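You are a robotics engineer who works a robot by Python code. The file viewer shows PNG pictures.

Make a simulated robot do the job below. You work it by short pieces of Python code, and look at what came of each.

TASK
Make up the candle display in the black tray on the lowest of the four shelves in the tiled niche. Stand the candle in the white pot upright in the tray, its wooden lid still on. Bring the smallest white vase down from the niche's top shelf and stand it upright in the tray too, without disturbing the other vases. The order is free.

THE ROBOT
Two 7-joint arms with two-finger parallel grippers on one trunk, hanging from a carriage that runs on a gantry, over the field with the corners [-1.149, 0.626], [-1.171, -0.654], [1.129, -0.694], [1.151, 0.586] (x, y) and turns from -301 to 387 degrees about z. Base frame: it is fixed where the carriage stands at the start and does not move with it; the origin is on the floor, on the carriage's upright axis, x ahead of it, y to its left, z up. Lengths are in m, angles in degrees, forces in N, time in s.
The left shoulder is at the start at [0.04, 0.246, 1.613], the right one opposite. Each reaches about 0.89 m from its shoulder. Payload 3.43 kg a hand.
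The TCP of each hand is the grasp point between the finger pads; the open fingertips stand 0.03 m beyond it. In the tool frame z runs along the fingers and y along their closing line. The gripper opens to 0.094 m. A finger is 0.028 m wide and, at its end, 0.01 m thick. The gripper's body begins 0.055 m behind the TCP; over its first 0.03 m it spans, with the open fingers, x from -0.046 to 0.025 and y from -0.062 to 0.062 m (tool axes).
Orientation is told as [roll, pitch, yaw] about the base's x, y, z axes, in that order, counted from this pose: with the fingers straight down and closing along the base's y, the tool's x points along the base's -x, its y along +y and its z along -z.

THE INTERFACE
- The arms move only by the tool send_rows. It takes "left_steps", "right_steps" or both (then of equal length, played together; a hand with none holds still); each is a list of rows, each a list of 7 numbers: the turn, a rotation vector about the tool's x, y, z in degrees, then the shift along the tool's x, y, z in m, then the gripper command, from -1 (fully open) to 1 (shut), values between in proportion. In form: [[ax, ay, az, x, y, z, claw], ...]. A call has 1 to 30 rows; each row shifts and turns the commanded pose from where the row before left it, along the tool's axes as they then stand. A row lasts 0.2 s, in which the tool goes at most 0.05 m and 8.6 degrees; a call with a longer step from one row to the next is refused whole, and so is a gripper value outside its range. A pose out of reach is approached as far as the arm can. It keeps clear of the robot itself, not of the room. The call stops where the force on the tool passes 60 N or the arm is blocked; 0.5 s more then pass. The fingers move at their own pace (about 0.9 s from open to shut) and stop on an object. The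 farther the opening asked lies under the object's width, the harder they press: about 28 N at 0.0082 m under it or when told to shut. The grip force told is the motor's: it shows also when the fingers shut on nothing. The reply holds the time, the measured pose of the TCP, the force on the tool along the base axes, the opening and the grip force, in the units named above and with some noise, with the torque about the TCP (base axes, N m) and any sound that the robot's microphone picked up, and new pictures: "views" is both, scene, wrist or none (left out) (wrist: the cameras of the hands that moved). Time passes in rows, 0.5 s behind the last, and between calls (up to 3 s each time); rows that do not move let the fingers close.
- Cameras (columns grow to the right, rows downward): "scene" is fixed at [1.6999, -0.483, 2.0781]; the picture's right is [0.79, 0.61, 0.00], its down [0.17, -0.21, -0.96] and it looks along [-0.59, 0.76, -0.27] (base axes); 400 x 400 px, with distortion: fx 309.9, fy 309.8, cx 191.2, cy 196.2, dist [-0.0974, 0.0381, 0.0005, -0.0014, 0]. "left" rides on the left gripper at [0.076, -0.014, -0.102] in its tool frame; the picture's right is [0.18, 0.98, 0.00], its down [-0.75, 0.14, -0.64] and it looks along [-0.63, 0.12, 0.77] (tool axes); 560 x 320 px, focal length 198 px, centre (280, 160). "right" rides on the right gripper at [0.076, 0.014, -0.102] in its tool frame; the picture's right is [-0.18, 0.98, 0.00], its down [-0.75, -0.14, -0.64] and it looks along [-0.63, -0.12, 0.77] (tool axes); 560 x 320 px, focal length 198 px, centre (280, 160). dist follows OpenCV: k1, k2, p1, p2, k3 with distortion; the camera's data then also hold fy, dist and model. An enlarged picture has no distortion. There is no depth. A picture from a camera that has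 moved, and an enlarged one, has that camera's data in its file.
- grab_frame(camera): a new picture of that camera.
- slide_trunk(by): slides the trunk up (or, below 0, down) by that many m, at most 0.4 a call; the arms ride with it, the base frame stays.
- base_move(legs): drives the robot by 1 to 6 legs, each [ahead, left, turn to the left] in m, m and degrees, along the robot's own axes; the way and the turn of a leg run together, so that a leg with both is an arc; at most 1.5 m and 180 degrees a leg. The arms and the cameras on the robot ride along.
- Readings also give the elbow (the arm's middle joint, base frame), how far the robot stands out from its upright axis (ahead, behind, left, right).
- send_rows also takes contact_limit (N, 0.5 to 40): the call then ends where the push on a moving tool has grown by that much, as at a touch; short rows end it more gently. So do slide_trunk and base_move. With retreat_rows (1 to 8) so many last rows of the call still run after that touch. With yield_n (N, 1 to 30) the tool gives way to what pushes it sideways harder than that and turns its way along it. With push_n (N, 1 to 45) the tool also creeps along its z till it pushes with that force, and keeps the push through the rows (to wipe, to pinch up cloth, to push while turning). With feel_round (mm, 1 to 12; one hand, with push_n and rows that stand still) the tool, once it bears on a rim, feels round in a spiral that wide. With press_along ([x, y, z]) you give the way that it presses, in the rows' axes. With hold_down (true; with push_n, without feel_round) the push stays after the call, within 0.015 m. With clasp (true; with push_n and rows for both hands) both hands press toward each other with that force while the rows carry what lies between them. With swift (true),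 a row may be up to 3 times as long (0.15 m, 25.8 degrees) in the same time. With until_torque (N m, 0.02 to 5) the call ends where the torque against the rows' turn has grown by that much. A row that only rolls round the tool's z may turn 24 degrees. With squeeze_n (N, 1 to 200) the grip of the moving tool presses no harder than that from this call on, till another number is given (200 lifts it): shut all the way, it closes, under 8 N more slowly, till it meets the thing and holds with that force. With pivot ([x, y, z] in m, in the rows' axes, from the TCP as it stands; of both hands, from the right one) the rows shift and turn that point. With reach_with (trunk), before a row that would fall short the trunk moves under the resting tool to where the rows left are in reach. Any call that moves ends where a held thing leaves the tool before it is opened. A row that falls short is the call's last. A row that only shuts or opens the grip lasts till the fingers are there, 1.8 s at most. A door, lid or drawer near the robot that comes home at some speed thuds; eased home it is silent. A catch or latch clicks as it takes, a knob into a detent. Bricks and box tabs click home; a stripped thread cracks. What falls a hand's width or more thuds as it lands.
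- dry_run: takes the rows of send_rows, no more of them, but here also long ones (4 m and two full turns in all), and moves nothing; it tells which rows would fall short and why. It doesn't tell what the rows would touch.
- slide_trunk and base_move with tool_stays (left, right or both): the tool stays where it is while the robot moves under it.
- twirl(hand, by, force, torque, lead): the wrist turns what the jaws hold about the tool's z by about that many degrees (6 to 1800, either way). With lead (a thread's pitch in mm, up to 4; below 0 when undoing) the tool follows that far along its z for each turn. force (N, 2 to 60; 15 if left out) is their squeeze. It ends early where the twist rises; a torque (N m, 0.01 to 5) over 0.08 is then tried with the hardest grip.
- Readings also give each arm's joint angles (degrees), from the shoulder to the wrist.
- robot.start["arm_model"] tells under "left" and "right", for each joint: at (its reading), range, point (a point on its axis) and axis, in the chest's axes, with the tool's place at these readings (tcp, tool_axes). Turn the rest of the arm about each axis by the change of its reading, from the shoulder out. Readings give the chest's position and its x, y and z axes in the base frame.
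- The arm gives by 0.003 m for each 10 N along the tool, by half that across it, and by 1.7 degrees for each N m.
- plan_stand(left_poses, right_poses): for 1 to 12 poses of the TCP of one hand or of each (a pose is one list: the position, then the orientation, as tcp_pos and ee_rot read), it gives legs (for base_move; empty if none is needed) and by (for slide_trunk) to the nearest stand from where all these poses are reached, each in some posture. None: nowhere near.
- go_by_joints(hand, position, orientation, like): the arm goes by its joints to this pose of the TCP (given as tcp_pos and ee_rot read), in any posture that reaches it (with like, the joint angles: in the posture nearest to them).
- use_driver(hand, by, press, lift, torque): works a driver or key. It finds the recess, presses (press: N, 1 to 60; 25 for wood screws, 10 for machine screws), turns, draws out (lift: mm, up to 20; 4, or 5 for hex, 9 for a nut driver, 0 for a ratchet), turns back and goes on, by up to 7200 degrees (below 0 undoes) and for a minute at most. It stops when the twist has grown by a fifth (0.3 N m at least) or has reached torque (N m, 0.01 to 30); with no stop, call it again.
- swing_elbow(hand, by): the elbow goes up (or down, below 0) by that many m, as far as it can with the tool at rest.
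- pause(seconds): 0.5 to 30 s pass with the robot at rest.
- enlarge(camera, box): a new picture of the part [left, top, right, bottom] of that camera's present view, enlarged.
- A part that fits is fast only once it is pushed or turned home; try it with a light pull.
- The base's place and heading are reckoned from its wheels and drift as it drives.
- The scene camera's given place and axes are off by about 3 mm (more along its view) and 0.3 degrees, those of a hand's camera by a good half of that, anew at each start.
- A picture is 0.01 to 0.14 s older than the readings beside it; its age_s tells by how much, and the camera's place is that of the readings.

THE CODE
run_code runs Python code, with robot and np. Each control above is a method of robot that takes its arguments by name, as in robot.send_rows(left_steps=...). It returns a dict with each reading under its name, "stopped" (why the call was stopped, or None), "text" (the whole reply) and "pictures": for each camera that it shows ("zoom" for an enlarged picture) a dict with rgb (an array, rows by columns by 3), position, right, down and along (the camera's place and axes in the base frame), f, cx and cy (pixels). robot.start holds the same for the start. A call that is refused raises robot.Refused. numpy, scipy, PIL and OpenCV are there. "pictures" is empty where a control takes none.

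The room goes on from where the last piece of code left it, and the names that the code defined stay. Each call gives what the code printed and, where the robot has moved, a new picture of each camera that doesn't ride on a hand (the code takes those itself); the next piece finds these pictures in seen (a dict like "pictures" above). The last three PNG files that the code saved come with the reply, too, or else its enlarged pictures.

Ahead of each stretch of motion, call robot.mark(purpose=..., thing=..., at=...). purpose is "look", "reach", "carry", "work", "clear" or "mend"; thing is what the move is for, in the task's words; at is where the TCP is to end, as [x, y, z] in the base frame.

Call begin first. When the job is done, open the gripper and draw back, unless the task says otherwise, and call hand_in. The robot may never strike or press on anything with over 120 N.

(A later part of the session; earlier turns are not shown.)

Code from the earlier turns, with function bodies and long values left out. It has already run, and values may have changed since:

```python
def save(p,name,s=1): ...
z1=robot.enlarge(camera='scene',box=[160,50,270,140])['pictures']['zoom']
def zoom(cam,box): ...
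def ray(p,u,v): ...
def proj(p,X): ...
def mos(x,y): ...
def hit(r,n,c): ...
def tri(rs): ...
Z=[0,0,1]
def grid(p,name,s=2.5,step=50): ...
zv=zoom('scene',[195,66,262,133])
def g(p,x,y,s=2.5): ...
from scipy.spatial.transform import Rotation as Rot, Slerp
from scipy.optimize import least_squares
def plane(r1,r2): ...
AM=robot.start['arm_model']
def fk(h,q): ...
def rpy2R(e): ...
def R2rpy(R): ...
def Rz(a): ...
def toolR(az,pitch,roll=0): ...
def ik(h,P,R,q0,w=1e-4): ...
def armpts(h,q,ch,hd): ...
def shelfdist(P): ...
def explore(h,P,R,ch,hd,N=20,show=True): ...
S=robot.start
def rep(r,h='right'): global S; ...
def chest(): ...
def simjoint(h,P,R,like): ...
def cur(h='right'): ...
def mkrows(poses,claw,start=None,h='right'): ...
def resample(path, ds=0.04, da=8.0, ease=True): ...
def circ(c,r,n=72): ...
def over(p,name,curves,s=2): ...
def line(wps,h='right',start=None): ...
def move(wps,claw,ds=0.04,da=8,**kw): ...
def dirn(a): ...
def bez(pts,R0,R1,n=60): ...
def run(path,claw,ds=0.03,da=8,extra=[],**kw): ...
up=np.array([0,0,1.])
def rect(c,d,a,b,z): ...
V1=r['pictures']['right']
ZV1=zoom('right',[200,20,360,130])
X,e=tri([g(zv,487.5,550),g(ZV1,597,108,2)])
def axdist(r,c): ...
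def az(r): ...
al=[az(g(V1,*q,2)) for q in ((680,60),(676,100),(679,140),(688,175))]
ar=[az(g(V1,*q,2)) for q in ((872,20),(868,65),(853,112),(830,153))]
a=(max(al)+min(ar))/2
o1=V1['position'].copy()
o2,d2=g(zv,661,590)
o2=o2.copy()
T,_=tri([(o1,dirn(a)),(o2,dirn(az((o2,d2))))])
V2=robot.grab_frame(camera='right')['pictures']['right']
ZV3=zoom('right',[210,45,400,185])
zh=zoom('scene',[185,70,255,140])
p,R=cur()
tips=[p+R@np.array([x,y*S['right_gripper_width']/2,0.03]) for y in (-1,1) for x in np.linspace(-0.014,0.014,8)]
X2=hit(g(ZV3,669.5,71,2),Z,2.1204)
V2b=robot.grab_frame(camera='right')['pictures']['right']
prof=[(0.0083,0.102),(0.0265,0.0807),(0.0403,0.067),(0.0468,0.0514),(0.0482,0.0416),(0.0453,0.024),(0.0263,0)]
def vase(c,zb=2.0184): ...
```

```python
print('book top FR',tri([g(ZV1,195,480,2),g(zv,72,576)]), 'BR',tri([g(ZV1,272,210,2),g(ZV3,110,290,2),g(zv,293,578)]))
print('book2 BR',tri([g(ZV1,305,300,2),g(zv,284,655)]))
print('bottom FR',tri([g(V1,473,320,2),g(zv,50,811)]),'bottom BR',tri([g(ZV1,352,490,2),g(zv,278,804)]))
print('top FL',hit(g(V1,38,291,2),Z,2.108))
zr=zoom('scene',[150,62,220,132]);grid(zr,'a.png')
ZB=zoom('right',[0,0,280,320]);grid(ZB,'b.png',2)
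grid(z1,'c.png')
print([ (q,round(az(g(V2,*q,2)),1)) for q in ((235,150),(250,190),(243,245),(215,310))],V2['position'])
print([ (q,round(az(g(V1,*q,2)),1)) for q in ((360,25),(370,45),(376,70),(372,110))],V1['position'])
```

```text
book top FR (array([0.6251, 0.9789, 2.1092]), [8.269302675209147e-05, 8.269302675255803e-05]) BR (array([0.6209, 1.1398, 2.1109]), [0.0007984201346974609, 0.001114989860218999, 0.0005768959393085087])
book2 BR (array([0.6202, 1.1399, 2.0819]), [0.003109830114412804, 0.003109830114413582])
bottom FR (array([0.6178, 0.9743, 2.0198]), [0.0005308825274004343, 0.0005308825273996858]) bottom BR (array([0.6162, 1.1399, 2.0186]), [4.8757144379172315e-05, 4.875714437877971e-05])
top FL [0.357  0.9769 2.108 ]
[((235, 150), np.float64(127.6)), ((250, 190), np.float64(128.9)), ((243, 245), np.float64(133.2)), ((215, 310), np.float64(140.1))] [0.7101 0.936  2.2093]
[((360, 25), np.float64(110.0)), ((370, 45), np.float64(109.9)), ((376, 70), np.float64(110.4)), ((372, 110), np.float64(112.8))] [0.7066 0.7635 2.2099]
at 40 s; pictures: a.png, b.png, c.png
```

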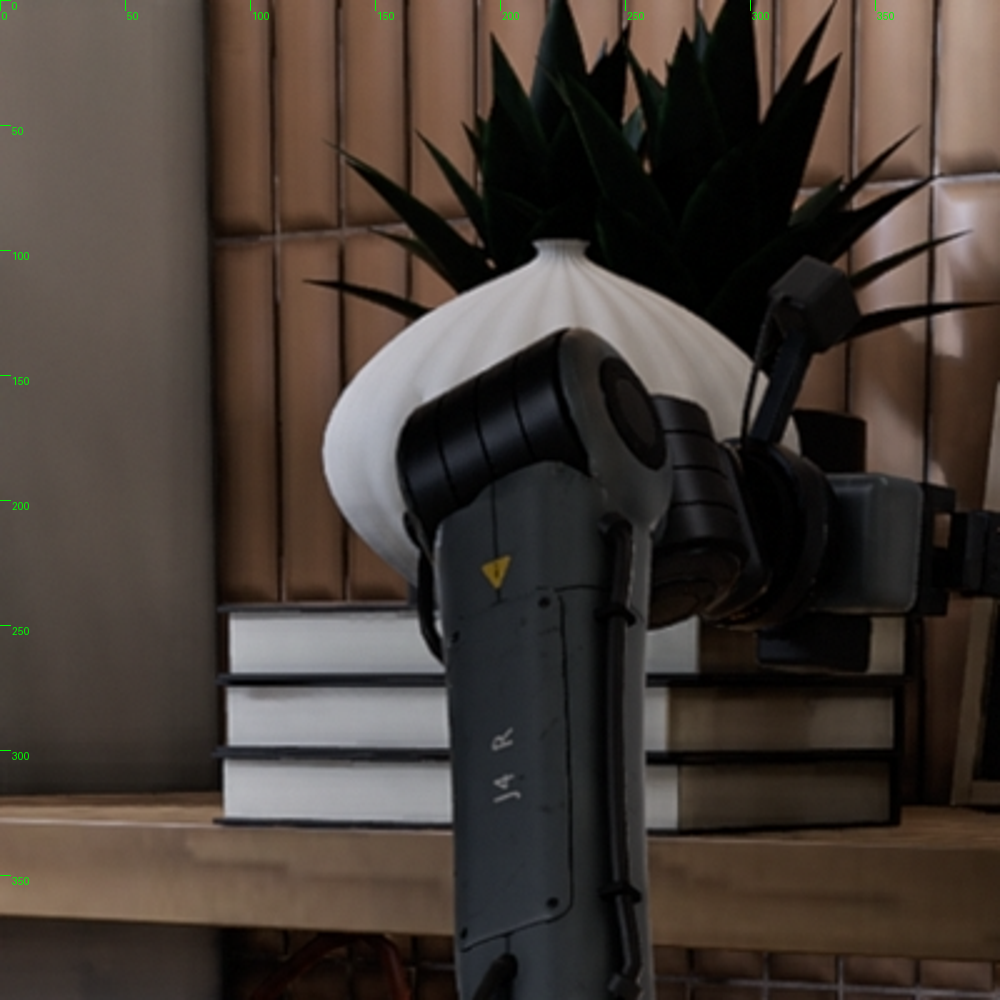

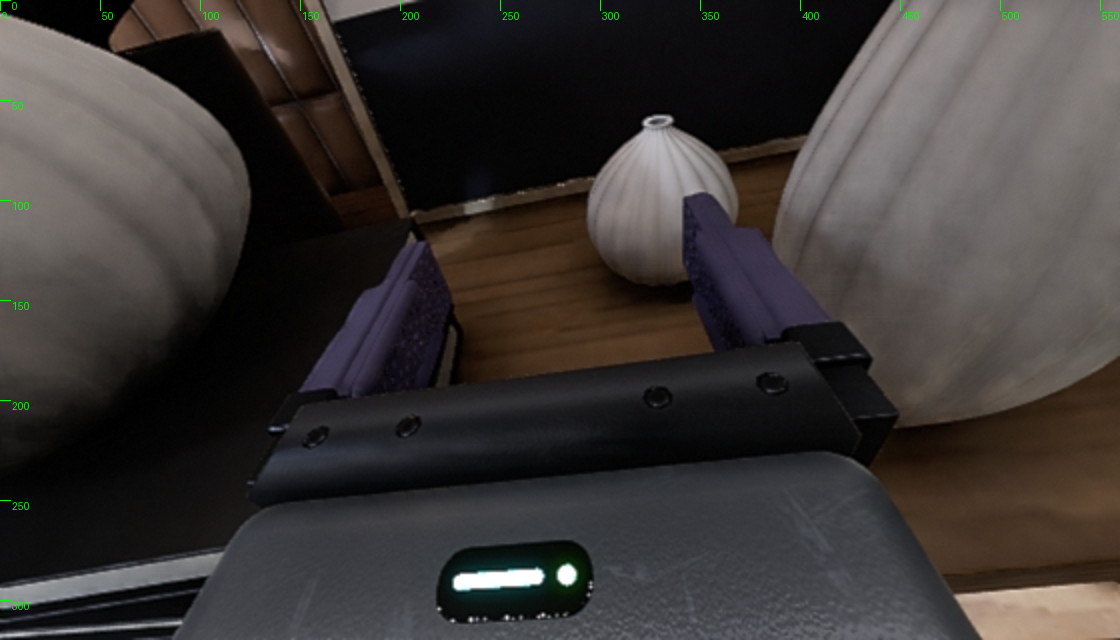

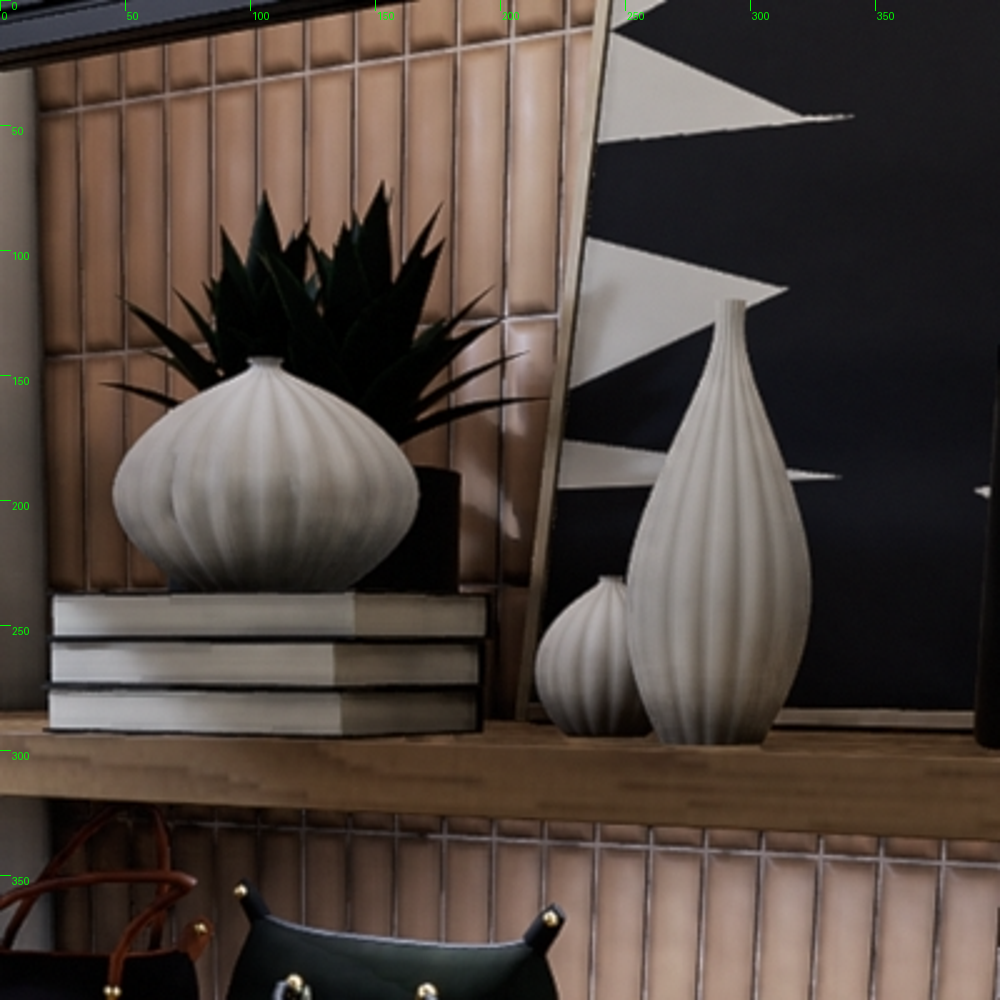

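```python
tang=[(g(z1,113,495),1),(g(z1,419,492),-1),(g(V2,238,156,2),-1),(g(V1,368,42,2),-1)]
s=least_squares(lambda x:[axdist(r_,[x[0],x[1],0])[0]*sg-x[2] for r_,sg in tang],[0.49,1.06,0.1]);RV=s.x;print(RV,s.fun)
rp=np.array([axdist(g(z1,*q),[RV[0],RV[1],0]) for q in ((345,590),(385,560),(410,525),(419,492),(408,455),(370,420),(320,390),(282,368),(283,357))]);rp[:,0]*=-1;print(rp)
tp=np.array([axdist(g(zv,*q),T) for q in ((572,822),(540,760),(518,680),(511,600),(520,510),(548,420),(590,325),(635,220),(652,160),(656,104))]);print(tp)
sp=np.array([(r_,2.0184+h) for r_,h in prof][::-1])
def lathe(P,c,pr):
    pr=np.vstack([np.linspace(pr[i],pr[i+1],12) for i in range(len(pr)-1)])
    rr=np.hypot(P[:,0]-c[0],P[:,1]-c[1]);d=np.hypot(rr[:,None]-pr[:,0],P[:,2,None]-pr[:,1]).min(1)
    return np.where(rr<np.interp(P[:,2],pr[:,1],pr[:,0],left=0,right=0),-d,d)
def box(P,lo,hi):
    q=np.maximum(np.array(lo)-P,P-np.array(hi));return np.linalg.norm(np.maximum(q,0),axis=1)+np.minimum(q.max(1),0)
def bpts(lo,hi,st=0.012):
    G=np.array(np.meshgrid(*[np.linspace(a,b,max(2,int(np.ceil((b-a)/st))+1)) for a,b in zip(lo,hi)])).reshape(3,-1).T
    return G[((G==np.array(lo))|(G==np.array(hi))).any(1)]
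HP=np.vstack([bpts([-.014,.047,.015],[.014,.057,.03]),bpts([-.014,-.057,.015],[.014,-.047,.03]),bpts([-.016,.047,-.055],[.016,.063,.015]),bpts([-.016,-.063,-.055],[.016,-.047,.015]),bpts([-.026,-.062,-.1],[.026,.062,-.055]),bpts([-.046,-.022,-.1],[-.025,.022,-.058])])
SP=np.array([[0,0,-.11,.038],[0,0,-.135,.038],[0,0,-.16,.036],[.085,.014,-.11,.025]])
def clear(P,R,q=None,ch=None,hd=None):
    W=np.vstack([HP@R.T+P,SP[:,:3]@R.T+P,[P-0.19*R[:,2]]]);rad=np.r_[np.zeros(len(HP)),SP[:,3],0.048]
    if q is not None:
        pts=fk('right',q)[2]@Rz(hd).T+ch
        W=np.vstack([W,[pts[4]],np.linspace(pts[4],pts[3],12),np.linspace(pts[4],pts[5],4)]);rad=np.r_[rad,0.054,np.full(12,0.042),np.full(4,0.042)]
    return dict(tall=(lathe(W,T,tp)-rad).min(),rnd=(lathe(W,RV,rp)-rad).min(),book=(box(W,[0.35,0.974,2.017],[0.625,1.141,2.111])-rad).min(),shelf=(box(W,[-1,0.972,1.973],[2,1.5,2.018])-rad).min())
def fmt(d): return ' '.join(f'{k} {v*1000:.0f}' for k,v in d.items())
ch,hd=chest();p,R=cur();print('now',fmt(clear(p,R,S['right_joint angles'],ch,hd)))
VC=np.array([X2[0],X2[1],2.060]);qn=np.array(S['right_joint angles'])
chs=np.array([0.42,0.59,1.622])
for a in (50,54,58,62):
    for pit in (15,20,25,30,35):
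        R=toolR(a,pit);P=VC+0.014*R[:,0]-0.014*R[:,2]
        q,e=ik('right',Rz(-hd)@(P-chs),Rz(-hd)@R,qn)
        print(a,pit,np.round(q),round(e,4),fmt(clear(P,R,q,chs,hd)))
```

```text
[0.4934 1.0534 0.1018] [ 0.      0.0028 -0.0024 -0.0004]
[[0.0552 2.1125]
 [0.0822 2.132 ]
 [0.0989 2.1546]
 [0.1046 2.1757]
 [0.0969 2.1993]
 [0.0712 2.2217]
 [0.0376 2.2407]
 [0.0122 2.2545]
 [0.0129 2.2614]]
[[0.03   2.0181]
 [0.0429 2.041 ]
 [0.0522 2.0703]
 [0.0558 2.0994]
 [0.0536 2.1318]
 [0.0443 2.1638]
 [0.03   2.1972]
 [0.015  2.2335]
 [0.0097 2.2541]
 [0.0091 2.2732]]
now tall 26 rnd 47 book 9 shelf 66
50 15 [ 151.   -5. -147.   16.  -79.   17.  -50.] 0.0034 tall 17 rnd -25 book -38 shelf 21
50 20 [145.   2. -48.   2. -62. -76. -98.] 0.0 tall 17 rnd 7 book -10 shelf 36
50 25 [ 153.   -4. -147.   18.  -83.   23.  -51.] 0.0354 tall 17 rnd -19 book -32 shelf 29
50 30 [ 154.   -3. -147.   19.  -84.   25.  -51.] 0.0516 tall 17 rnd -14 book -30 shelf 33
50 35 [ 155.   -1. -147.   23.  -84.   28.  -50.] 0.0683 tall 17 rnd -8 book -30 shelf 33
54 15 [ 152.   -2. -131.   16.  -81.    5.  -56.] 0.0 tall 14 rnd -9 book -20 shelf 30
54 20 [ 153.   -4. -147.   17.  -79.   23.  -52.] 0.0129 tall 14 rnd -16 book -29 shelf 31
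54 25 [ 153.   -3. -147.   18.  -81.   26.  -53.] 0.0294 tall 14 rnd -12 book -27 shelf 35
54 30 [ 154.   -2. -147.   19.  -83.   28.  -53.] 0.046 tall 14 rnd -8 book -25 shelf 34
54 35 [ 155.   -1. -147.   21.  -84.   31.  -53.] 0.0627 tall 14 rnd -3 book -24 shelf 33
58 15 [ 152.    6. -106.   22.  -83.  -16.  -62.] 0.0 tall 10 rnd 30 book -8 shelf 30
58 20 [ 154.   -2. -147.   18.  -77.   26.  -53.] 0.007 tall 10 rnd -8 book -24 shelf 37
58 25 [ 154.   -2. -147.   19.  -79.   29.  -54.] 0.0239 tall 10 rnd -4 book -22 shelf 35
58 30 [ 155.   -1. -147.   20.  -81.   31.  -55.] 0.0409 tall 10 rnd 1 book -21 shelf 34
58 35 [ 155.   -0. -147.   21.  -83.   33.  -56.] 0.0579 tall 10 rnd 4 book -20 shelf 33
62 15 [ 153.   11. -103.   29.  -82.  -15.  -62.] 0.0 tall 6 rnd 45 book 3 shelf 30
62 20 [ 154.   -1. -147.   19.  -75.   30.  -54.] 0.0016 tall 7 rnd 2 book -19 shelf 37
62 25 [ 155.   -1. -147.   20.  -77.   32.  -55.] 0.0189 tall 7 rnd 6 book -17 shelf 35
62 30 [ 155.    0. -147.   21.  -79.   34.  -56.] 0.0362 tall 7 rnd 10 book -17 shelf 34
62 35 [ 156.    1. -147.   21.  -81.   36.  -57.] 0.0536 tall 7 rnd 13 book -16 shelf 33
at 40 s; pictures: none, as the robot has not moved
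```

```python
from scipy.optimize import minimize
import time
rg=np.array(AM['right']['range'])
def fkfull(q):
    m=AM['right'];R=np.eye(3);t=np.zeros(3);pts=[];axs=[]
    for i in range(7):
        p=np.array(m['point'][i]);a=np.array(m['axis'][i]);a=a/np.linalg.norm(a);pts.append(R@p+t);axs.append(R@a)
        th=np.radians(q[i]-m['at'][i]);K=np.array([[0,-a[2],a[1]],[a[2],0,-a[0]],[-a[1],a[0],0]]);Ri=np.eye(3)+np.sin(th)*K+(1-np.cos(th))*K@K
        t=t+R@(p-Ri@p);R=R@Ri
    return R@np.array(m['tcp'])+t,R@np.array(m['tool_axes']).T,np.array(pts),np.array(axs)
def cyl(c,a,r_,l0,l1,n=14,m=3):
    u=np.cross(a,[0.3,0.5,0.8]);u/=np.linalg.norm(u);v=np.cross(a,u);t=np.linspace(0,2*np.pi,n,endpoint=False)
    return np.vstack([c+l*a+r_*(np.outer(np.cos(t),u)+np.outer(np.sin(t),v)) for l in np.linspace(l0,l1,m)])
ch,hd=chest();p,R=cur();_,_,pts,axs=fkfull(S['right_joint angles']);pts=pts@Rz(hd).T+ch;axs=axs@Rz(hd).T
print(pts,axs)
fa=(pts[3]-pts[4])/np.linalg.norm(pts[3]-pts[4])
zw=zoom('scene',[165,72,235,142])
over(zw,'a.png',[cyl(pts[4],axs[4],0.03,-0.036,0.036,30,2),cyl(pts[5],axs[5],0.03,-0.036,0.036,30,2),cyl(p,R[:,2],0.035,-0.135,-0.105,30,2),cyl(pts[4],fa,0.036,0.08,0.16,30,2),bpts([-.026,-.055,-.1],[.026,.055,-.068],0.2)@R.T+p],2.5)
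```

```text
[[0.618  0.5191 1.6227]
 [0.691  0.5165 1.6227]
 [0.733  0.5564 1.7062]
 [0.8029 0.6549 1.9126]
 [0.7031 0.7683 2.1541]
 [0.692  0.8444 2.1407]
 [0.6945 0.8992 2.1359]] [[ 0.9994 -0.0352  0.    ]
 [ 0.0315  0.8952 -0.4446]
 [ 0.4144  0.3931  0.8208]
 [ 0.0098 -0.9038  0.4279]
 [ 0.8924  0.2009  0.404 ]
 [-0.4286  0.0972  0.8983]
 [ 0.0443  0.9953 -0.0865]]
at 40 s; pictures: a.png
```

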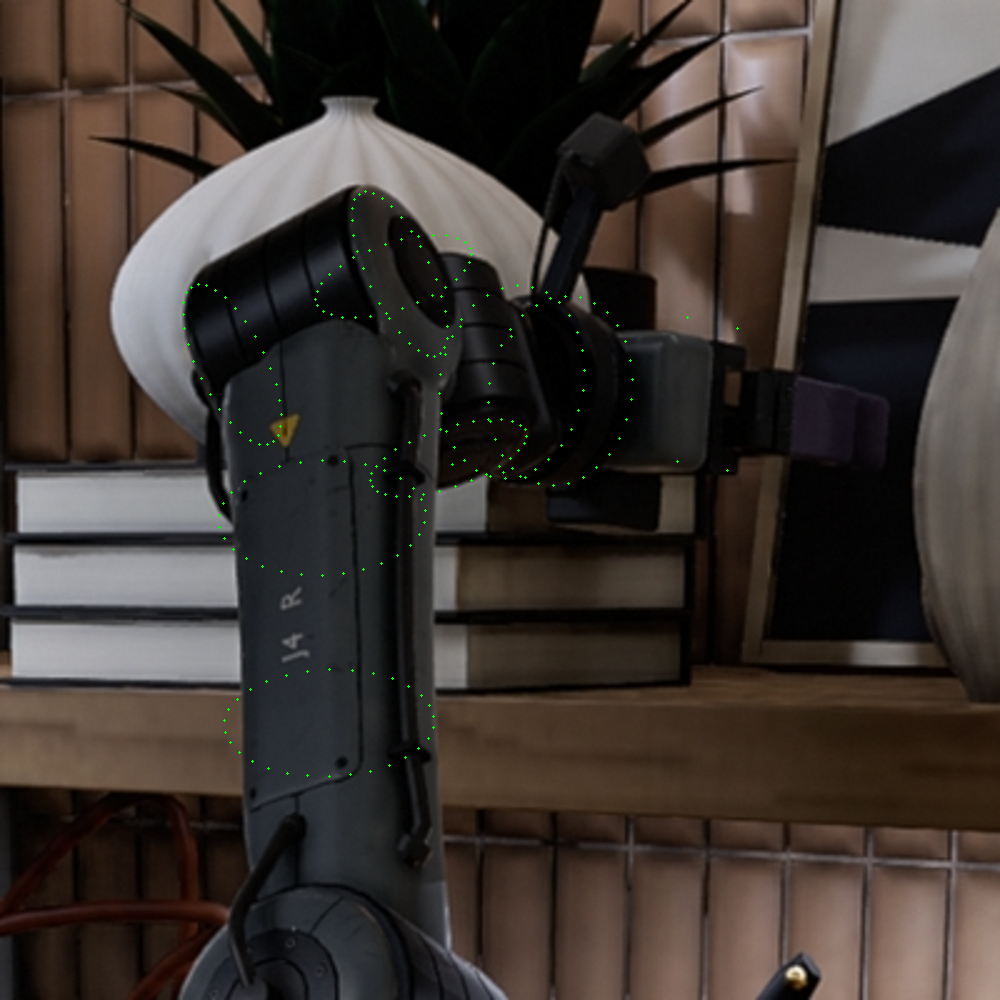

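```python
HP2=np.vstack([HP,cyl(np.zeros(3),np.array([0,0,1.]),0.036,-0.14,-0.1,16,4)])
HP2=HP2[(np.abs(HP2[:,1])>0.05)|(HP2[:,0]<-0.04)|(HP2[:,2]<-0.099)]
def robotpts(q,ch,hd):
    p,R,pts,axs=fkfull(q);M=Rz(hd);p=M@p+ch;R=M@R;pts=pts@M.T+ch;axs=axs@M.T
    W=np.vstack([HP2@R.T+p,cyl(pts[4],axs[4],0.031,-0.038,0.038,14,4),cyl(pts[5],axs[5],0.031,-0.04,0.036,14,4)]);n=len(W)
    W=np.vstack([W,np.linspace(pts[4],pts[3],16),np.linspace(pts[4],pts[5],4),np.linspace(pts[5],pts[6],3),np.linspace(pts[3],pts[1],4),[p+R@np.array([.085,.014,-.11])]])
    return p,R,W,np.r_[np.zeros(n),np.full(16,0.038),np.full(4,0.038),np.full(3,0.036),np.full(4,0.055),0.025]
def clr(W,rad): return dict(tall=(lathe(W,T,tp)-rad).min(),rnd=(lathe(W,RV,rp)-rad).min(),book=(box(W,[0.35,0.974,2.017],[0.625,1.141,2.111])-rad).min(),shelf=(box(W,[-1,0.972,1.973],[2,1.5,2.018])-rad).min())
def evalx(x):
    q=x[:7];ch=np.array([x[7]/200,x[8]/200,1.625]);hd=x[9]
    p,R,W,rad=robotpts(q,ch,hd);return p,R,clr(W,rad)
def opt(q0,bx,by,hd0,hdr,depth=0.018,j4min=22):
    cache={}
    def E(x):
        k=x[:10].tobytes()
        if k not in cache: cache[k]=evalx(x)
        return cache[k]
    def eq(x):
        p,R,_=E(x);return np.r_[(p-(VC+0.016*R[:,0]-depth*R[:,2]))*200,R[2,1]*50]
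    def ineq(x): return np.array(list(E(x)[2].values()))*200-x[10]
    b=[(a+5,c-5) for a,c in rg];b[3]=(j4min,140)
    s=minimize(lambda x:-x[10],np.r_[q0,bx*200,by*200,hd0,0],method='SLSQP',bounds=b+[(0,220),(60,118.5),hdr,(-20,20)],constraints=[dict(type='eq',fun=eq),dict(type='ineq',fun=ineq)],options=dict(maxiter=80,eps=1e-3))
    p,R,c=evalx(s.x);print(np.round(s.x[:7]),s.x[7:9]/200,round(s.x[9]),'az',round(np.degrees(np.arctan2(R[1,2],R[0,2])),1),'pitch',round(np.degrees(np.arcsin(-R[2,2])),1),fmt(c),np.abs(eq(s.x)).max().round(3))
    return s.x
t0=time.time()
for hdr in ((88,88.2),(100,100.1),(115,115.1),(130,130.1)):
    for q0 in ([153,11,-100,29,-78,-15,-62],[140,11,-40,25,-60,-70,-100]):
        opt(q0,0.45,0.59,hdr[0],hdr)
print(time.time()-t0)
```

```text
[ 152.   16. -104.   22.  -79.  -16.  -72.] [0.3254 0.5925] 88 az 59.6 pitch 16.0 tall 8 rnd 40 book 8 shelf 34 0.0
[139.   8. -41.  22. -79. -77. -84.] [0.4489 0.5825] 88 az 59.6 pitch 16.0 tall 8 rnd 44 book 8 shelf 34 0.0
[ 159.   27. -117.   22.  -79.  -14.  -78.] [0.2681 0.5728] 100 az 59.1 pitch 17.0 tall 9 rnd 39 book 9 shelf 35 0.0
[140.  12. -43.  22. -79. -85. -83.] [0.4956 0.5374] 100 az 59.5 pitch 16.1 tall 8 rnd 44 book 8 shelf 31 0.0
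[ 162.   34. -107.   22.  -79.  -37.  -84.] [0.3269 0.4956] 115 az 59.7 pitch 15.9 tall 8 rnd 44 book 8 shelf 34 0.0
[134.  34. -84.  56. -53. -80. -82.] [0.5748 0.4178] 115 az 53.5 pitch -11.5 tall 16 rnd 74 book -21 shelf -22 0.0
[ 148.   14. -115.   45.  -77.  -47.  -42.] [0.8668 0.4494] 130 az 77.4 pitch -8.8 tall -14 rnd 111 book 47 shelf -14 0.004
[ 129.   -2. -122.   24.  -74. -103.  -57.] [0.9091 0.5366] 130 az 29.0 pitch -48.2 tall 29 rnd 91 book -19 shelf -22 0.0
13.176024436950684
at 40 s; pictures: none, as the robot has not moved
```

```python
def ikj3(P,R,ch,hd,j3,q0):
    Pl=Rz(-hd)@(P-ch);Rl=Rz(-hd)@R;q=np.array(q0,float);q[2]=j3;idx=[0,1,3,4,5,6]
    for it in range(40):
        p,Rr,pts,axs=fkfull(q);e=np.r_[Pl-p,0.3*Rot.from_matrix(Rl@Rr.T).as_rotvec()]
        if np.linalg.norm(e)<1e-5: break
        J=np.vstack([np.cross(axs,p-pts).T,0.3*axs.T])[:,idx]
        dq=np.linalg.solve(J.T@J+1e-6*np.eye(6),J.T@e);dq*=min(1,0.3/np.abs(dq).max());q[idx]+=np.degrees(dq)
    ok=np.linalg.norm(e)<1e-4 and (q>=rg[:,0]).all() and (q<=rg[:,1]).all()
    return q,ok
def manifold(P,R,ch,hd,show=True):
    out=[]
    for j3 in range(-140,1,20):
        q,ok=ikj3(P,R,ch,hd,j3,[145,12,j3,35,-72,-20+(j3+100)*0.6,-75])
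        if ok:
            _,_,W,rad=robotpts(q,ch,hd);c=clr(W,rad);out.append((q,c))
            if show: print('   ',np.round(q),fmt(c))
    return out
Rg=toolR(60,16);Pg=VC+0.016*Rg[:,0]-0.018*Rg[:,2];print(Pg)
for b in ((0.44,0.595,88),(0.38,0.595,88),(0.33,0.595,88),(0.33,0.595,96),(0.28,0.595,100),(0.36,0.58,100)):
    for dz in (0,0.018):
        print(b,dz);manifold(Pg+dz*up,Rg,np.array([b[0],b[1],1.625]),b[2])
```

```text
[0.7584 1.1636 2.0803]
(0.44, 0.595, 88) 0
    [ 161.    3. -140.   38.  -74.   17.  -44.] tall 8 rnd 27 book -11 shelf 34
    [ 156.    5. -120.   29.  -82.   -1.  -55.] tall 8 rnd 28 book 4 shelf 34
    [132.   9. -20.  32. -79. -95. -90.] tall 8 rnd 46 book 6 shelf 8
(0.44, 0.595, 88) 0.018
    [149.   3. -60.   6. -75. -57. -87.] tall 8 rnd 41 book 9 shelf 52
    [142.   8. -40.  18. -75. -76. -90.] tall 8 rnd 41 book 8 shelf 46
    [ 131.    9.  -20.   34.  -65.  -96. -104.] tall 8 rnd 41 book 10 shelf 9
(0.38, 0.595, 88) 0
    [ 162.   10. -140.   39.  -71.   15.  -47.] tall 8 rnd 23 book -9 shelf 34
    [ 156.   12. -120.   31.  -79.   -1.  -58.] tall 8 rnd 28 book 4 shelf 34
    [ 152.   13. -100.   25.  -83.  -19.  -67.] tall 8 rnd 39 book 9 shelf 34
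    [148.  14. -80.  23. -84. -38. -73.] tall 8 rnd 41 book 9 shelf 34
    [144.  15. -60.  23. -84. -56. -79.] tall 8 rnd 43 book 9 shelf 34
    [138.  16. -40.  27. -82. -74. -86.] tall 8 rnd 46 book 9 shelf 34
    [130.  15. -20.  36. -75. -92. -98.] tall 8 rnd 46 book 2 shelf 7
(0.38, 0.595, 88) 0.018
    [147.  10. -60.  11. -75. -56. -90.] tall 8 rnd 41 book 8 shelf 52
    [141.  14. -40.  21. -73. -74. -95.] tall 8 rnd 41 book 7 shelf 44
    [ 130.   14.  -20.   36.  -62.  -93. -111.] tall 8 rnd 41 book 13 shelf 8
(0.33, 0.595, 88) 0
    [ 161.   14. -140.   37.  -69.   14.  -52.] tall 8 rnd 19 book -8 shelf 34
    [ 156.   15. -120.   29.  -77.   -1.  -64.] tall 8 rnd 28 book 4 shelf 34
    [ 152.   16. -100.   23.  -80.  -19.  -73.] tall 8 rnd 41 book 9 shelf 34
    [148.  18. -80.  22. -81. -37. -80.] tall 8 rnd 43 book 9 shelf 34
    [144.  20. -60.  23. -80. -55. -86.] tall 8 rnd 46 book 9 shelf 34
    [137.  21. -40.  28. -77. -72. -94.] tall 8 rnd 46 book 4 shelf 34
    [ 128.   20.  -20.   38.  -68.  -89. -108.] tall 8 rnd 46 book -2 shelf 6
(0.33, 0.595, 88) 0.018
    [147.  14. -60.  10. -71. -54. -97.] tall 8 rnd 41 book 8 shelf 52
    [ 140.   18.  -40.   22.  -69.  -72. -103.] tall 8 rnd 41 book 10 shelf 43
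    [ 129.   19.  -20.   37.  -55.  -90. -120.] tall 8 rnd 40 book 15 shelf 7
(0.33, 0.595, 96) 0
    [ 168.   22. -140.   46.  -75.    6.  -54.] tall 8 rnd 24 book -1 shelf 34
    [ 163.   25. -120.   40.  -82.  -10.  -62.] tall 8 rnd 37 book 7 shelf 34
(0.33, 0.595, 96) 0.018
    [ 165.   18. -140.   34.  -76.    9.  -59.] tall 8 rnd 14 book 14 shelf 52
    [ 160.   19. -120.   27.  -81.   -7.  -69.] tall 8 rnd 34 book 19 shelf 52
    [ 156.   21. -100.   22.  -83.  -25.  -77.] tall 8 rnd 40 book 14 shelf 52
    [153.  23. -80.  21. -84. -43. -83.] tall 8 rnd 41 book 10 shelf 52
    [149.  25. -60.  23. -83. -61. -88.] tall 8 rnd 41 book 8 shelf 50
    [143.  25. -40.  27. -81. -78. -95.] tall 8 rnd 41 book 7 shelf 30
    [ 133.   25.  -20.   37.  -73.  -95. -107.] tall 8 rnd 41 book 12 shelf 1
(0.28, 0.595, 100) 0
    [ 166.   32. -120.   38.  -82.  -14.  -70.] tall 8 rnd 40 book 9 shelf 34
    [ 135.   33.  -20.   39.  -82.  -94. -104.] tall 8 rnd 46 book -1 shelf -7
(0.28, 0.595, 100) 0.018
    [ 167.   24. -140.   32.  -76.    5.  -67.] tall 8 rnd 19 book 16 shelf 52
    [ 163.   26. -120.   25.  -81.  -11.  -77.] tall 8 rnd 40 book 14 shelf 52
    [ 160.   28. -100.   21.  -82.  -29.  -84.] tall 8 rnd 41 book 10 shelf 52
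    [156.  30. -80.  21. -82. -46. -90.] tall 8 rnd 41 book 8 shelf 52
    [151.  32. -60.  24. -81. -63. -96.] tall 8 rnd 41 book 8 shelf 43
    [ 144.   33.  -40.   29.  -78.  -80. -103.] tall 8 rnd 41 book 10 shelf 22
    [ 134.   33.  -20.   40.  -67.  -95. -118.] tall 8 rnd 41 book 16 shelf -8
(0.36, 0.58, 100) 0
    [ 169.   22. -140.   46.  -78.    3.  -53.] tall 8 rnd 26 book 1 shelf 34
(0.36, 0.58, 100) 0.018
    [ 166.   18. -140.   35.  -78.    6.  -58.] tall 8 rnd 17 book 15 shelf 52
    [ 161.   20. -120.   28.  -83.  -11.  -67.] tall 8 rnd 36 book 20 shelf 52
    [ 134.   25.  -20.   37.  -76.  -99. -103.] tall 8 rnd 41 book 10 shelf -4
at 40 s; pictures: none, as the robot has not moved
```

```python
for b in ((0.36,0.565,96),(0.33,0.565,96),(0.30,0.57,96)):
    print(b);manifold(Pg,Rg,np.array([b[0],b[1],1.623]),b[2])
Pm=np.array([0.709,1.087,2.143]);Rm=toolR(79,2)
Ph1=np.array([0.733,1.131,2.135]);Rh1=toolR(64,4)
Ph=Pg+np.array([-0.001,-0.002,0.028]);Rh=toolR(60,10)
ch,hd=chest()
print('mid, now');manifold(Pm,Rm,ch,hd)
chn=np.array([0.335,0.567,1.623])
for P,R in line([(Ph1,Rh1),(Ph,Rh)],start=(Pm,Rm))[::10]:
    print(P);manifold(P,R,chn,96)
```

```text
(0.36, 0.565, 96)
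    [ 162.   16. -140.   36.  -74.    9.  -55.] tall 8 rnd 21 book -3 shelf 34
    [ 157.   18. -120.   28.  -80.   -8.  -64.] tall 8 rnd 35 book 7 shelf 34
    [ 153.   19. -100.   24.  -82.  -26.  -72.] tall 8 rnd 41 book 9 shelf 34
    [149.  21. -80.  23. -83. -44. -78.] tall 8 rnd 42 book 9 shelf 34
    [145.  23. -60.  25. -82. -62. -85.] tall 8 rnd 45 book 9 shelf 34
    [138.  24. -40.  29. -79. -79. -92.] tall 8 rnd 46 book 5 shelf 27
    [ 128.   23.  -20.   41.  -67.  -95. -109.] tall 8 rnd 46 book -2 shelf -4
(0.33, 0.565, 96)
    [ 161.   18. -140.   33.  -73.    9.  -58.] tall 8 rnd 20 book -3 shelf 34
    [ 157.   20. -120.   26.  -78.   -8.  -68.] tall 8 rnd 35 book 6 shelf 34
    [ 153.   21. -100.   22.  -80.  -25.  -76.] tall 8 rnd 42 book 9 shelf 34
    [150.  23. -80.  22. -80. -43. -83.] tall 8 rnd 45 book 9 shelf 34
    [145.  25. -60.  24. -79. -61. -89.] tall 8 rnd 46 book 6 shelf 34
    [138.  27. -40.  30. -76. -77. -98.] tall 8 rnd 46 book 3 shelf 27
    [ 127.   26.  -20.   43.  -62.  -93. -116.] tall 8 rnd 46 book 0 shelf -6
(0.3, 0.57, 96)
    [ 162.   20. -140.   32.  -72.    9.  -61.] tall 8 rnd 19 book -3 shelf 34
    [ 157.   22. -120.   25.  -77.   -7.  -72.] tall 8 rnd 35 book 6 shelf 34
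    [ 154.   23. -100.   21.  -79.  -25.  -80.] tall 8 rnd 43 book 9 shelf 34
    [150.  26. -80.  21. -79. -43. -87.] tall 8 rnd 46 book 8 shelf 34
    [145.  28. -60.  24. -77. -60. -93.] tall 8 rnd 46 book 4 shelf 34
    [ 138.   29.  -40.   30.  -74.  -76. -102.] tall 8 rnd 46 book 0 shelf 26
    [ 127.   29.  -20.   43.  -60.  -92. -120.] tall 8 rnd 46 book 1 shelf -5
mid, now
    [ 164.    7. -140.   43.  -48.   17.  -39.] tall 20 rnd 39 book 10 shelf 81
    [ 158.   10. -120.   36.  -59.    5.  -54.] tall 20 rnd 39 book 10 shelf 81
    [ 153.   11. -100.   31.  -65.   -9.  -67.] tall 20 rnd 39 book 10 shelf 81
    [148.  12. -80.  28. -67. -25. -79.] tall 20 rnd 39 book 10 shelf 81
    [142.  13. -60.  30. -66. -41. -89.] tall 20 rnd 39 book 10 shelf 81
    [ 135.   13.  -40.   34.  -61.  -58. -102.] tall 20 rnd 39 book 10 shelf 81
    [ 125.   10.  -20.   44.  -46.  -75. -124.] tall 20 rnd 39 book 10 shelf 81
[0.709 1.087 2.143]
    [ 166.   37. -100.   56.  -76.  -14.  -68.] tall 20 rnd 39 book 10 shelf 81
    [157.  38. -80.  53. -82. -28. -75.] tall 20 rnd 39 book 10 shelf 81
[0.721 1.109 2.139]
    [ 163.   33. -100.   51.  -77.  -21.  -69.] tall 15 rnd 35 book 9 shelf 78
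    [155.  34. -80.  48. -81. -35. -76.] tall 15 rnd 35 book 9 shelf 78
    [ 133.   27.  -20.   48.  -82.  -82. -101.] tall 15 rnd 35 book 9 shelf 58
[0.733 1.131 2.135]
    [ 166.   26. -120.   46.  -72.  -12.  -61.] tall 14 rnd 35 book 9 shelf 75
    [ 159.   29. -100.   42.  -77.  -27.  -70.] tall 14 rnd 36 book 9 shelf 75
    [153.  30. -80.  41. -79. -43. -78.] tall 14 rnd 38 book 8 shelf 75
    [146.  30. -60.  41. -79. -58. -86.] tall 14 rnd 38 book 2 shelf 75
    [138.  29. -40.  43. -76. -74. -96.] tall 14 rnd 38 book 0 shelf 56
    [ 126.   26.  -20.   53.  -59.  -89. -120.] tall 14 rnd 38 book 9 shelf 23
[0.7452 1.1463 2.1217]
    [ 168.   20. -140.   44.  -67.    3.  -53.] tall 10 rnd 33 book 6 shelf 65
    [ 163.   24. -120.   39.  -74.  -12.  -63.] tall 10 rnd 33 book 8 shelf 65
    [ 157.   26. -100.   36.  -77.  -28.  -72.] tall 10 rnd 35 book 8 shelf 65
    [151.  28. -80.  35. -78. -44. -80.] tall 10 rnd 38 book 6 shelf 65
    [145.  29. -60.  36. -77. -60. -88.] tall 10 rnd 42 book -0 shelf 65
    [137.  28. -40.  40. -73. -76. -99.] tall 10 rnd 42 book 0 shelf 42
    [ 124.   27.  -20.   54.  -48.  -91. -129.] tall 10 rnd 38 book 8 shelf 3
[0.7574 1.1616 2.1083]
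    [ 163.   18. -140.   36.  -69.    5.  -56.] tall 8 rnd 25 book 4 shelf 55
    [ 159.   21. -120.   31.  -74.  -11.  -67.] tall 8 rnd 35 book 10 shelf 55
    [ 155.   23. -100.   27.  -77.  -28.  -75.] tall 8 rnd 37 book 11 shelf 55
    [150.  25. -80.  27. -77. -45. -83.] tall 8 rnd 41 book 9 shelf 55
    [144.  27. -60.  30. -75. -61. -91.] tall 8 rnd 43 book 4 shelf 51
    [ 136.   28.  -40.   37.  -69.  -77. -103.] tall 8 rnd 43 book 0 shelf 27
at 40 s; pictures: none, as the robot has not moved
```

```python
Pm=np.array([0.713,1.087,2.149]);Rm=toolR(79,1)
ch,hd=chest()
def checkpath(path,j3s=(-110,-90,-70)):
    ch,hd=chest()
    for P,R in path:
        o=[]
        for j3 in j3s:
            q,ok=ikj3(P,R,ch,hd,j3,[150,20,j3,35,-72,-20+(j3+100)*0.6,-75]);_,_,W,rad=robotpts(q,ch,hd)
            o.append(('ok ' if ok else 'NO ')+f'j4 {q[3]:.0f} j5 {q[4]:.0f} '+fmt(clr(W,rad)))
        print(np.round(P,3),' | '.join(o))
checkpath(line([(Pm,Rm)])[::5])
robot.mark(purpose='reach',thing='smallest white vase',at=[float(x) for x in Pg])
r=move([(Pm,Rm)],-1,ds=0.018,da=3);V3=r['pictures']['right']
over(V3,'a.png',vase(X2)+[circ([T[0],T[1],2.105],0.056)])
```

```text
[0.699 1.034 2.125] ok j4 56 j5 -64 tall 26 rnd 47 book 9 shelf 66 | ok j4 51 j5 -72 tall 26 rnd 47 book 9 shelf 66 | ok j4 48 j5 -78 tall 26 rnd 47 book 9 shelf 66
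[0.702 1.047 2.131] ok j4 51 j5 -63 tall 21 rnd 47 book 9 shelf 71 | ok j4 47 j5 -71 tall 21 rnd 47 book 9 shelf 71 | ok j4 44 j5 -75 tall 21 rnd 47 book 9 shelf 71
[0.706 1.06  2.137] ok j4 46 j5 -63 tall 19 rnd 46 book 10 shelf 76 | ok j4 42 j5 -69 tall 19 rnd 46 book 10 shelf 76 | ok j4 39 j5 -73 tall 19 rnd 46 book 10 shelf 76
[0.71  1.074 2.143] ok j4 40 j5 -62 tall 17 rnd 44 book 12 shelf 81 | ok j4 36 j5 -67 tall 17 rnd 44 book 12 shelf 81 | ok j4 34 j5 -69 tall 17 rnd 44 book 12 shelf 81
[0.713 1.087 2.149] ok j4 32 j5 -61 tall 17 rnd 43 book 16 shelf 86 | ok j4 28 j5 -65 tall 17 rnd 43 book 16 shelf 86 | ok j4 28 j5 -65 tall 17 rnd 43 book 16 shelf 86
stopped None t 41.0
  tcp_pos [0.7129, 1.0874, 2.1479]
  ee_rot [-3.7, 88.9, -104.6]
  contact_force [-0.2, 0.7, -0.7]
  ft_torque [0.01, 0.06, -0.02]
  gripper_width 0.0941
  grasp_force 0.0
  joint angles [151.3, 11.4, -94.2, 29.3, -64.5, -13.6, -71.7]
  elbow [0.7333, 0.6811, 1.9181]
  right joints allow a turn about the tool's z of [360.0, -130.0]
  trunk travel left (down, up) [-0.776, 0.005]
  robot x, y, heading [0.4398, 0.4853, 88.1]
  stands out [0.649, 0.094, 0.635, 0.349]
  chest position [0.4435, 0.4857, 1.6227]
  chest axes [[0.0353, 0.9994, 0.0], [-0.9994, 0.0353, 0.0], [0.0, 0.0, 1.0]]
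at 41 s; pictures: scene, a.png
```

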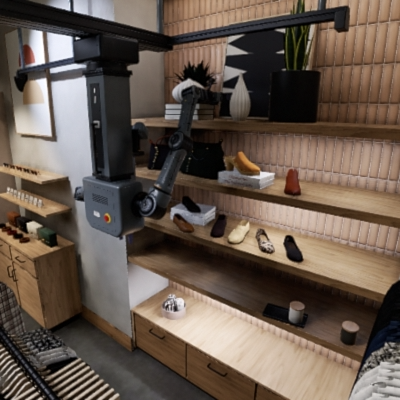

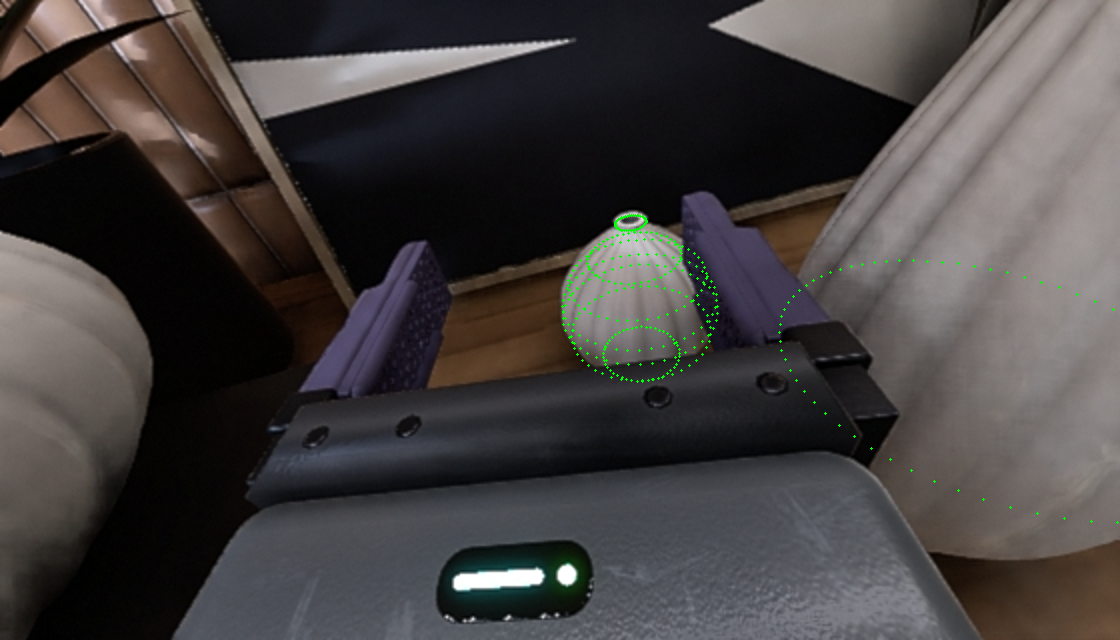

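```python
ZV4=zoom('right',[260,90,370,190])
r=rep(robot.base_move(legs=[[0.086,0.097,8]],tool_stays='right',contact_limit=5))
V4=robot.grab_frame(camera='right')['pictures']['right'];ZV5=zoom('right',[260,90,370,190])
over(V4,'a.png',vase(X2)+[circ([T[0],T[1],z],r_) for r_,z in tp[3:7]]);grid(ZV4,'b.png',2);grid(ZV5,'c.png',2)
```

```text
stopped None t 44.2
  tcp_pos [0.7143, 1.0841, 2.1485]
  ee_rot [10.0, 88.9, -90.7]
  contact_force [0.8, 0.0, -0.2]
  ft_torque [0.0, 0.02, 0.01]
  gripper_width 0.0941
  grasp_force 0.1
  joint angles [162.6, 37.2, -91.9, 54.6, -78.0, -19.6, -71.8]
  elbow [0.7536, 0.7392, 1.8959]
  trunk travel left (down, up) [-0.776, 0.005]
  robot x, y, heading [0.3433, 0.5655, 96.2]
  stands out [0.522, 0.094, 0.635, 0.491]
  chest position [0.3426, 0.5656, 1.6229]
  chest axes [[-0.1038, 0.9946, 0.0], [-0.9946, -0.1038, -0.0001], [-0.0001, 0.0, 1.0]]
at 44 s; pictures: scene, a.png, b.png, c.png
```

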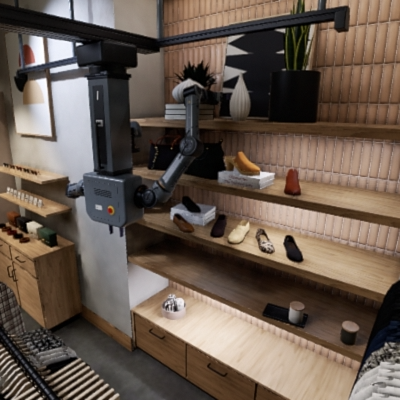

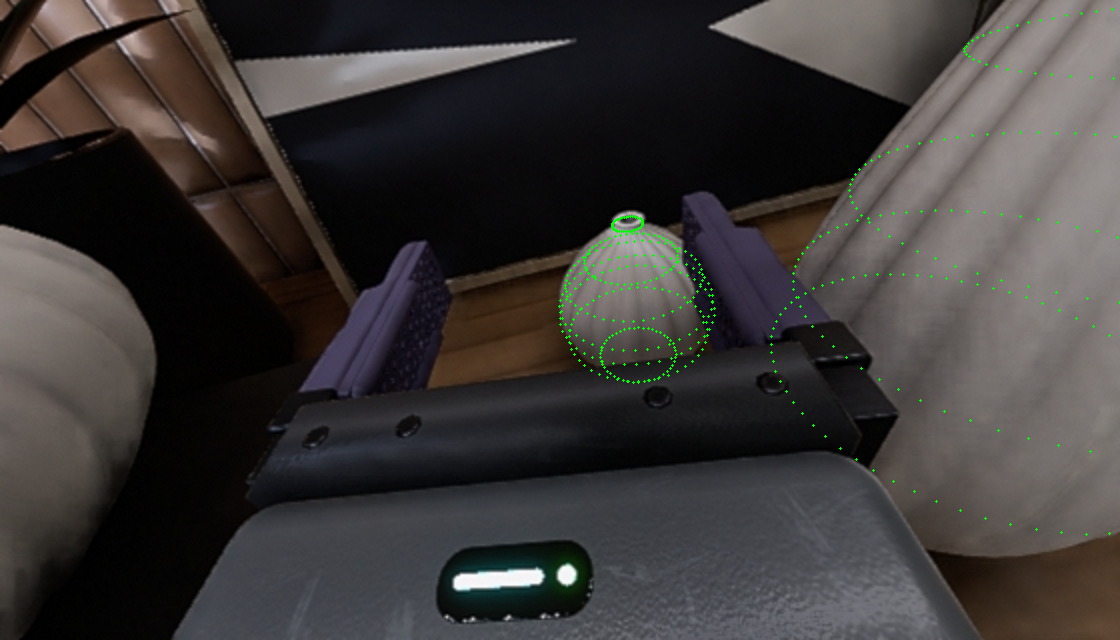

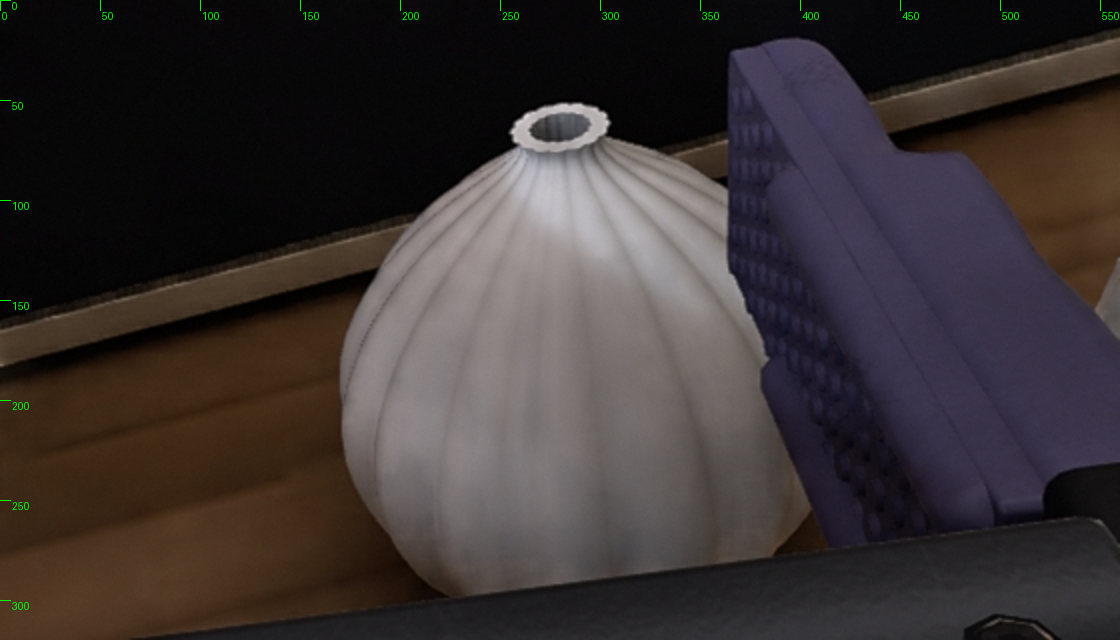

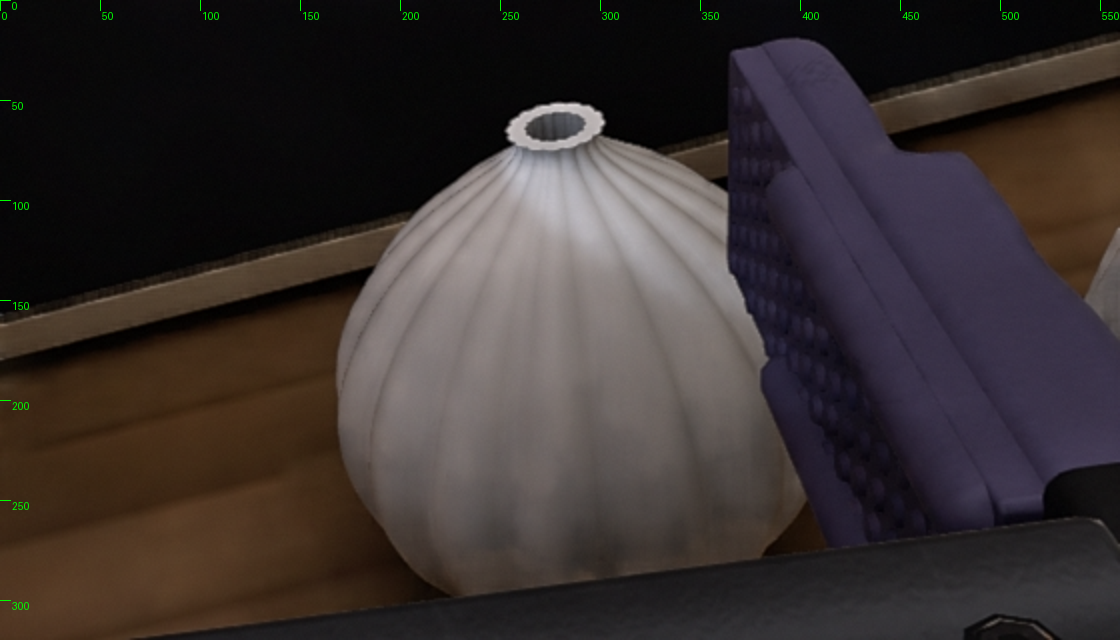

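```python
X3=hit(g(ZV5,555,126,2),Z,2.1204);print(X3,hit(g(ZV4,560,127,2),Z,2.1204),tri([g(ZV3,669.5,71,2),g(ZV4,560,127,2)]))
for q in ((337,380),(339,425),(352,480)): print(axdist(g(ZV5,*q,2),X3))
print([np.round(axdist(g(V4,*q,2),T),4) for q in ((795,275),(830,215),(880,145),(965,45))])
VC=np.array([X3[0],X3[1],2.060])
Rg=toolR(60,16);Pg=VC+0.016*Rg[:,0]-0.018*Rg[:,2]
Ph1=np.array([0.737,1.130,2.144]);Rh1=toolR(65,3.5)
Ph=Pg+np.array([-0.0012,-0.002,0.026]);Rh=toolR(60,11)
p,R=cur();pathin=line([(Ph1,Rh1),(Ph,Rh)]);checkpath(pathin[::5])
for P,R in pathin[::5]: print(round(lathe(HP@R.T+P,VC,sp).min(),4),end=' ')
print(robot.dry_run(right_steps=mkrows(resample(line([(Ph1,Rh1),(Ph,Rh),(Pg,Rg)]),0.012,3),-1))['text'])
```

```text
[0.767  1.1797 2.1204] [0.7657 1.1784 2.1204] (array([0.7674, 1.1847, 2.1168]), [0.0002671175895738327, 0.00026711758957425973])
(np.float64(0.04668083118766636), np.float64(2.0774162990164804))
(np.float64(0.048328387784679024), np.float64(2.066580360826128))
(np.float64(0.04833744031440479), np.float64(2.0513888141884165))
[array([0.0529, 2.1293]), array([0.0473, 2.1532]), array([0.0402, 2.1749]), array([0.0303, 2.1977])]
[0.714 1.084 2.148] NO j4 58 j5 -72 tall 15 rnd 45 book 16 shelf 86 | ok j4 55 j5 -79 tall 15 rnd 45 book 16 shelf 86 | ok j4 52 j5 -84 tall 15 rnd 45 book 16 shelf 86
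[0.72  1.096 2.147] ok j4 55 j5 -73 tall 12 rnd 43 book 17 shelf 85 | ok j4 51 j5 -79 tall 12 rnd 43 book 17 shelf 85 | ok j4 49 j5 -83 tall 12 rnd 43 book 17 shelf 85
[0.726 1.107 2.146] ok j4 51 j5 -73 tall 10 rnd 40 book 17 shelf 85 | ok j4 48 j5 -78 tall 10 rnd 40 book 17 shelf 85 | ok j4 46 j5 -82 tall 10 rnd 40 book 17 shelf 85
[0.731 1.119 2.145] ok j4 46 j5 -74 tall 10 rnd 40 book 18 shelf 84 | ok j4 44 j5 -78 tall 10 rnd 40 book 18 shelf 84 | ok j4 42 j5 -80 tall 10 rnd 40 book 18 shelf 84
[0.737 1.13  2.144] ok j4 41 j5 -74 tall 10 rnd 42 book 18 shelf 84 | ok j4 38 j5 -77 tall 10 rnd 42 book 16 shelf 84 | ok j4 38 j5 -77 tall 10 rnd 42 book 11 shelf 84
[0.743 1.139 2.135] ok j4 38 j5 -75 tall 9 rnd 39 book 16 shelf 76 | ok j4 35 j5 -77 tall 9 rnd 43 book 13 shelf 76 | ok j4 35 j5 -77 tall 9 rnd 46 book 6 shelf 76
[0.748 1.148 2.125] ok j4 34 j5 -75 tall 9 rnd 37 book 15 shelf 69 | ok j4 32 j5 -77 tall 9 rnd 41 book 11 shelf 69 | ok j4 32 j5 -77 tall 9 rnd 44 book 6 shelf 69
[0.754 1.157 2.116] ok j4 29 j5 -75 tall 8 rnd 36 book 14 shelf 62 | ok j4 27 j5 -77 tall 8 rnd 40 book 11 shelf 62 | ok j4 29 j5 -76 tall 8 rnd 43 book 7 shelf 62
[0.759 1.167 2.106] ok j4 23 j5 -76 tall 9 rnd 37 book 14 shelf 54 | ok j4 22 j5 -76 tall 9 rnd 41 book 12 shelf 54 | ok j4 25 j5 -75 tall 9 rnd 43 book 7 shelf 54
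0.0591 0.0525 0.0465 0.041 0.0366 0.0276 0.0194 0.0124 0.0072 every row is in reach
at 44 s; pictures: scene
```

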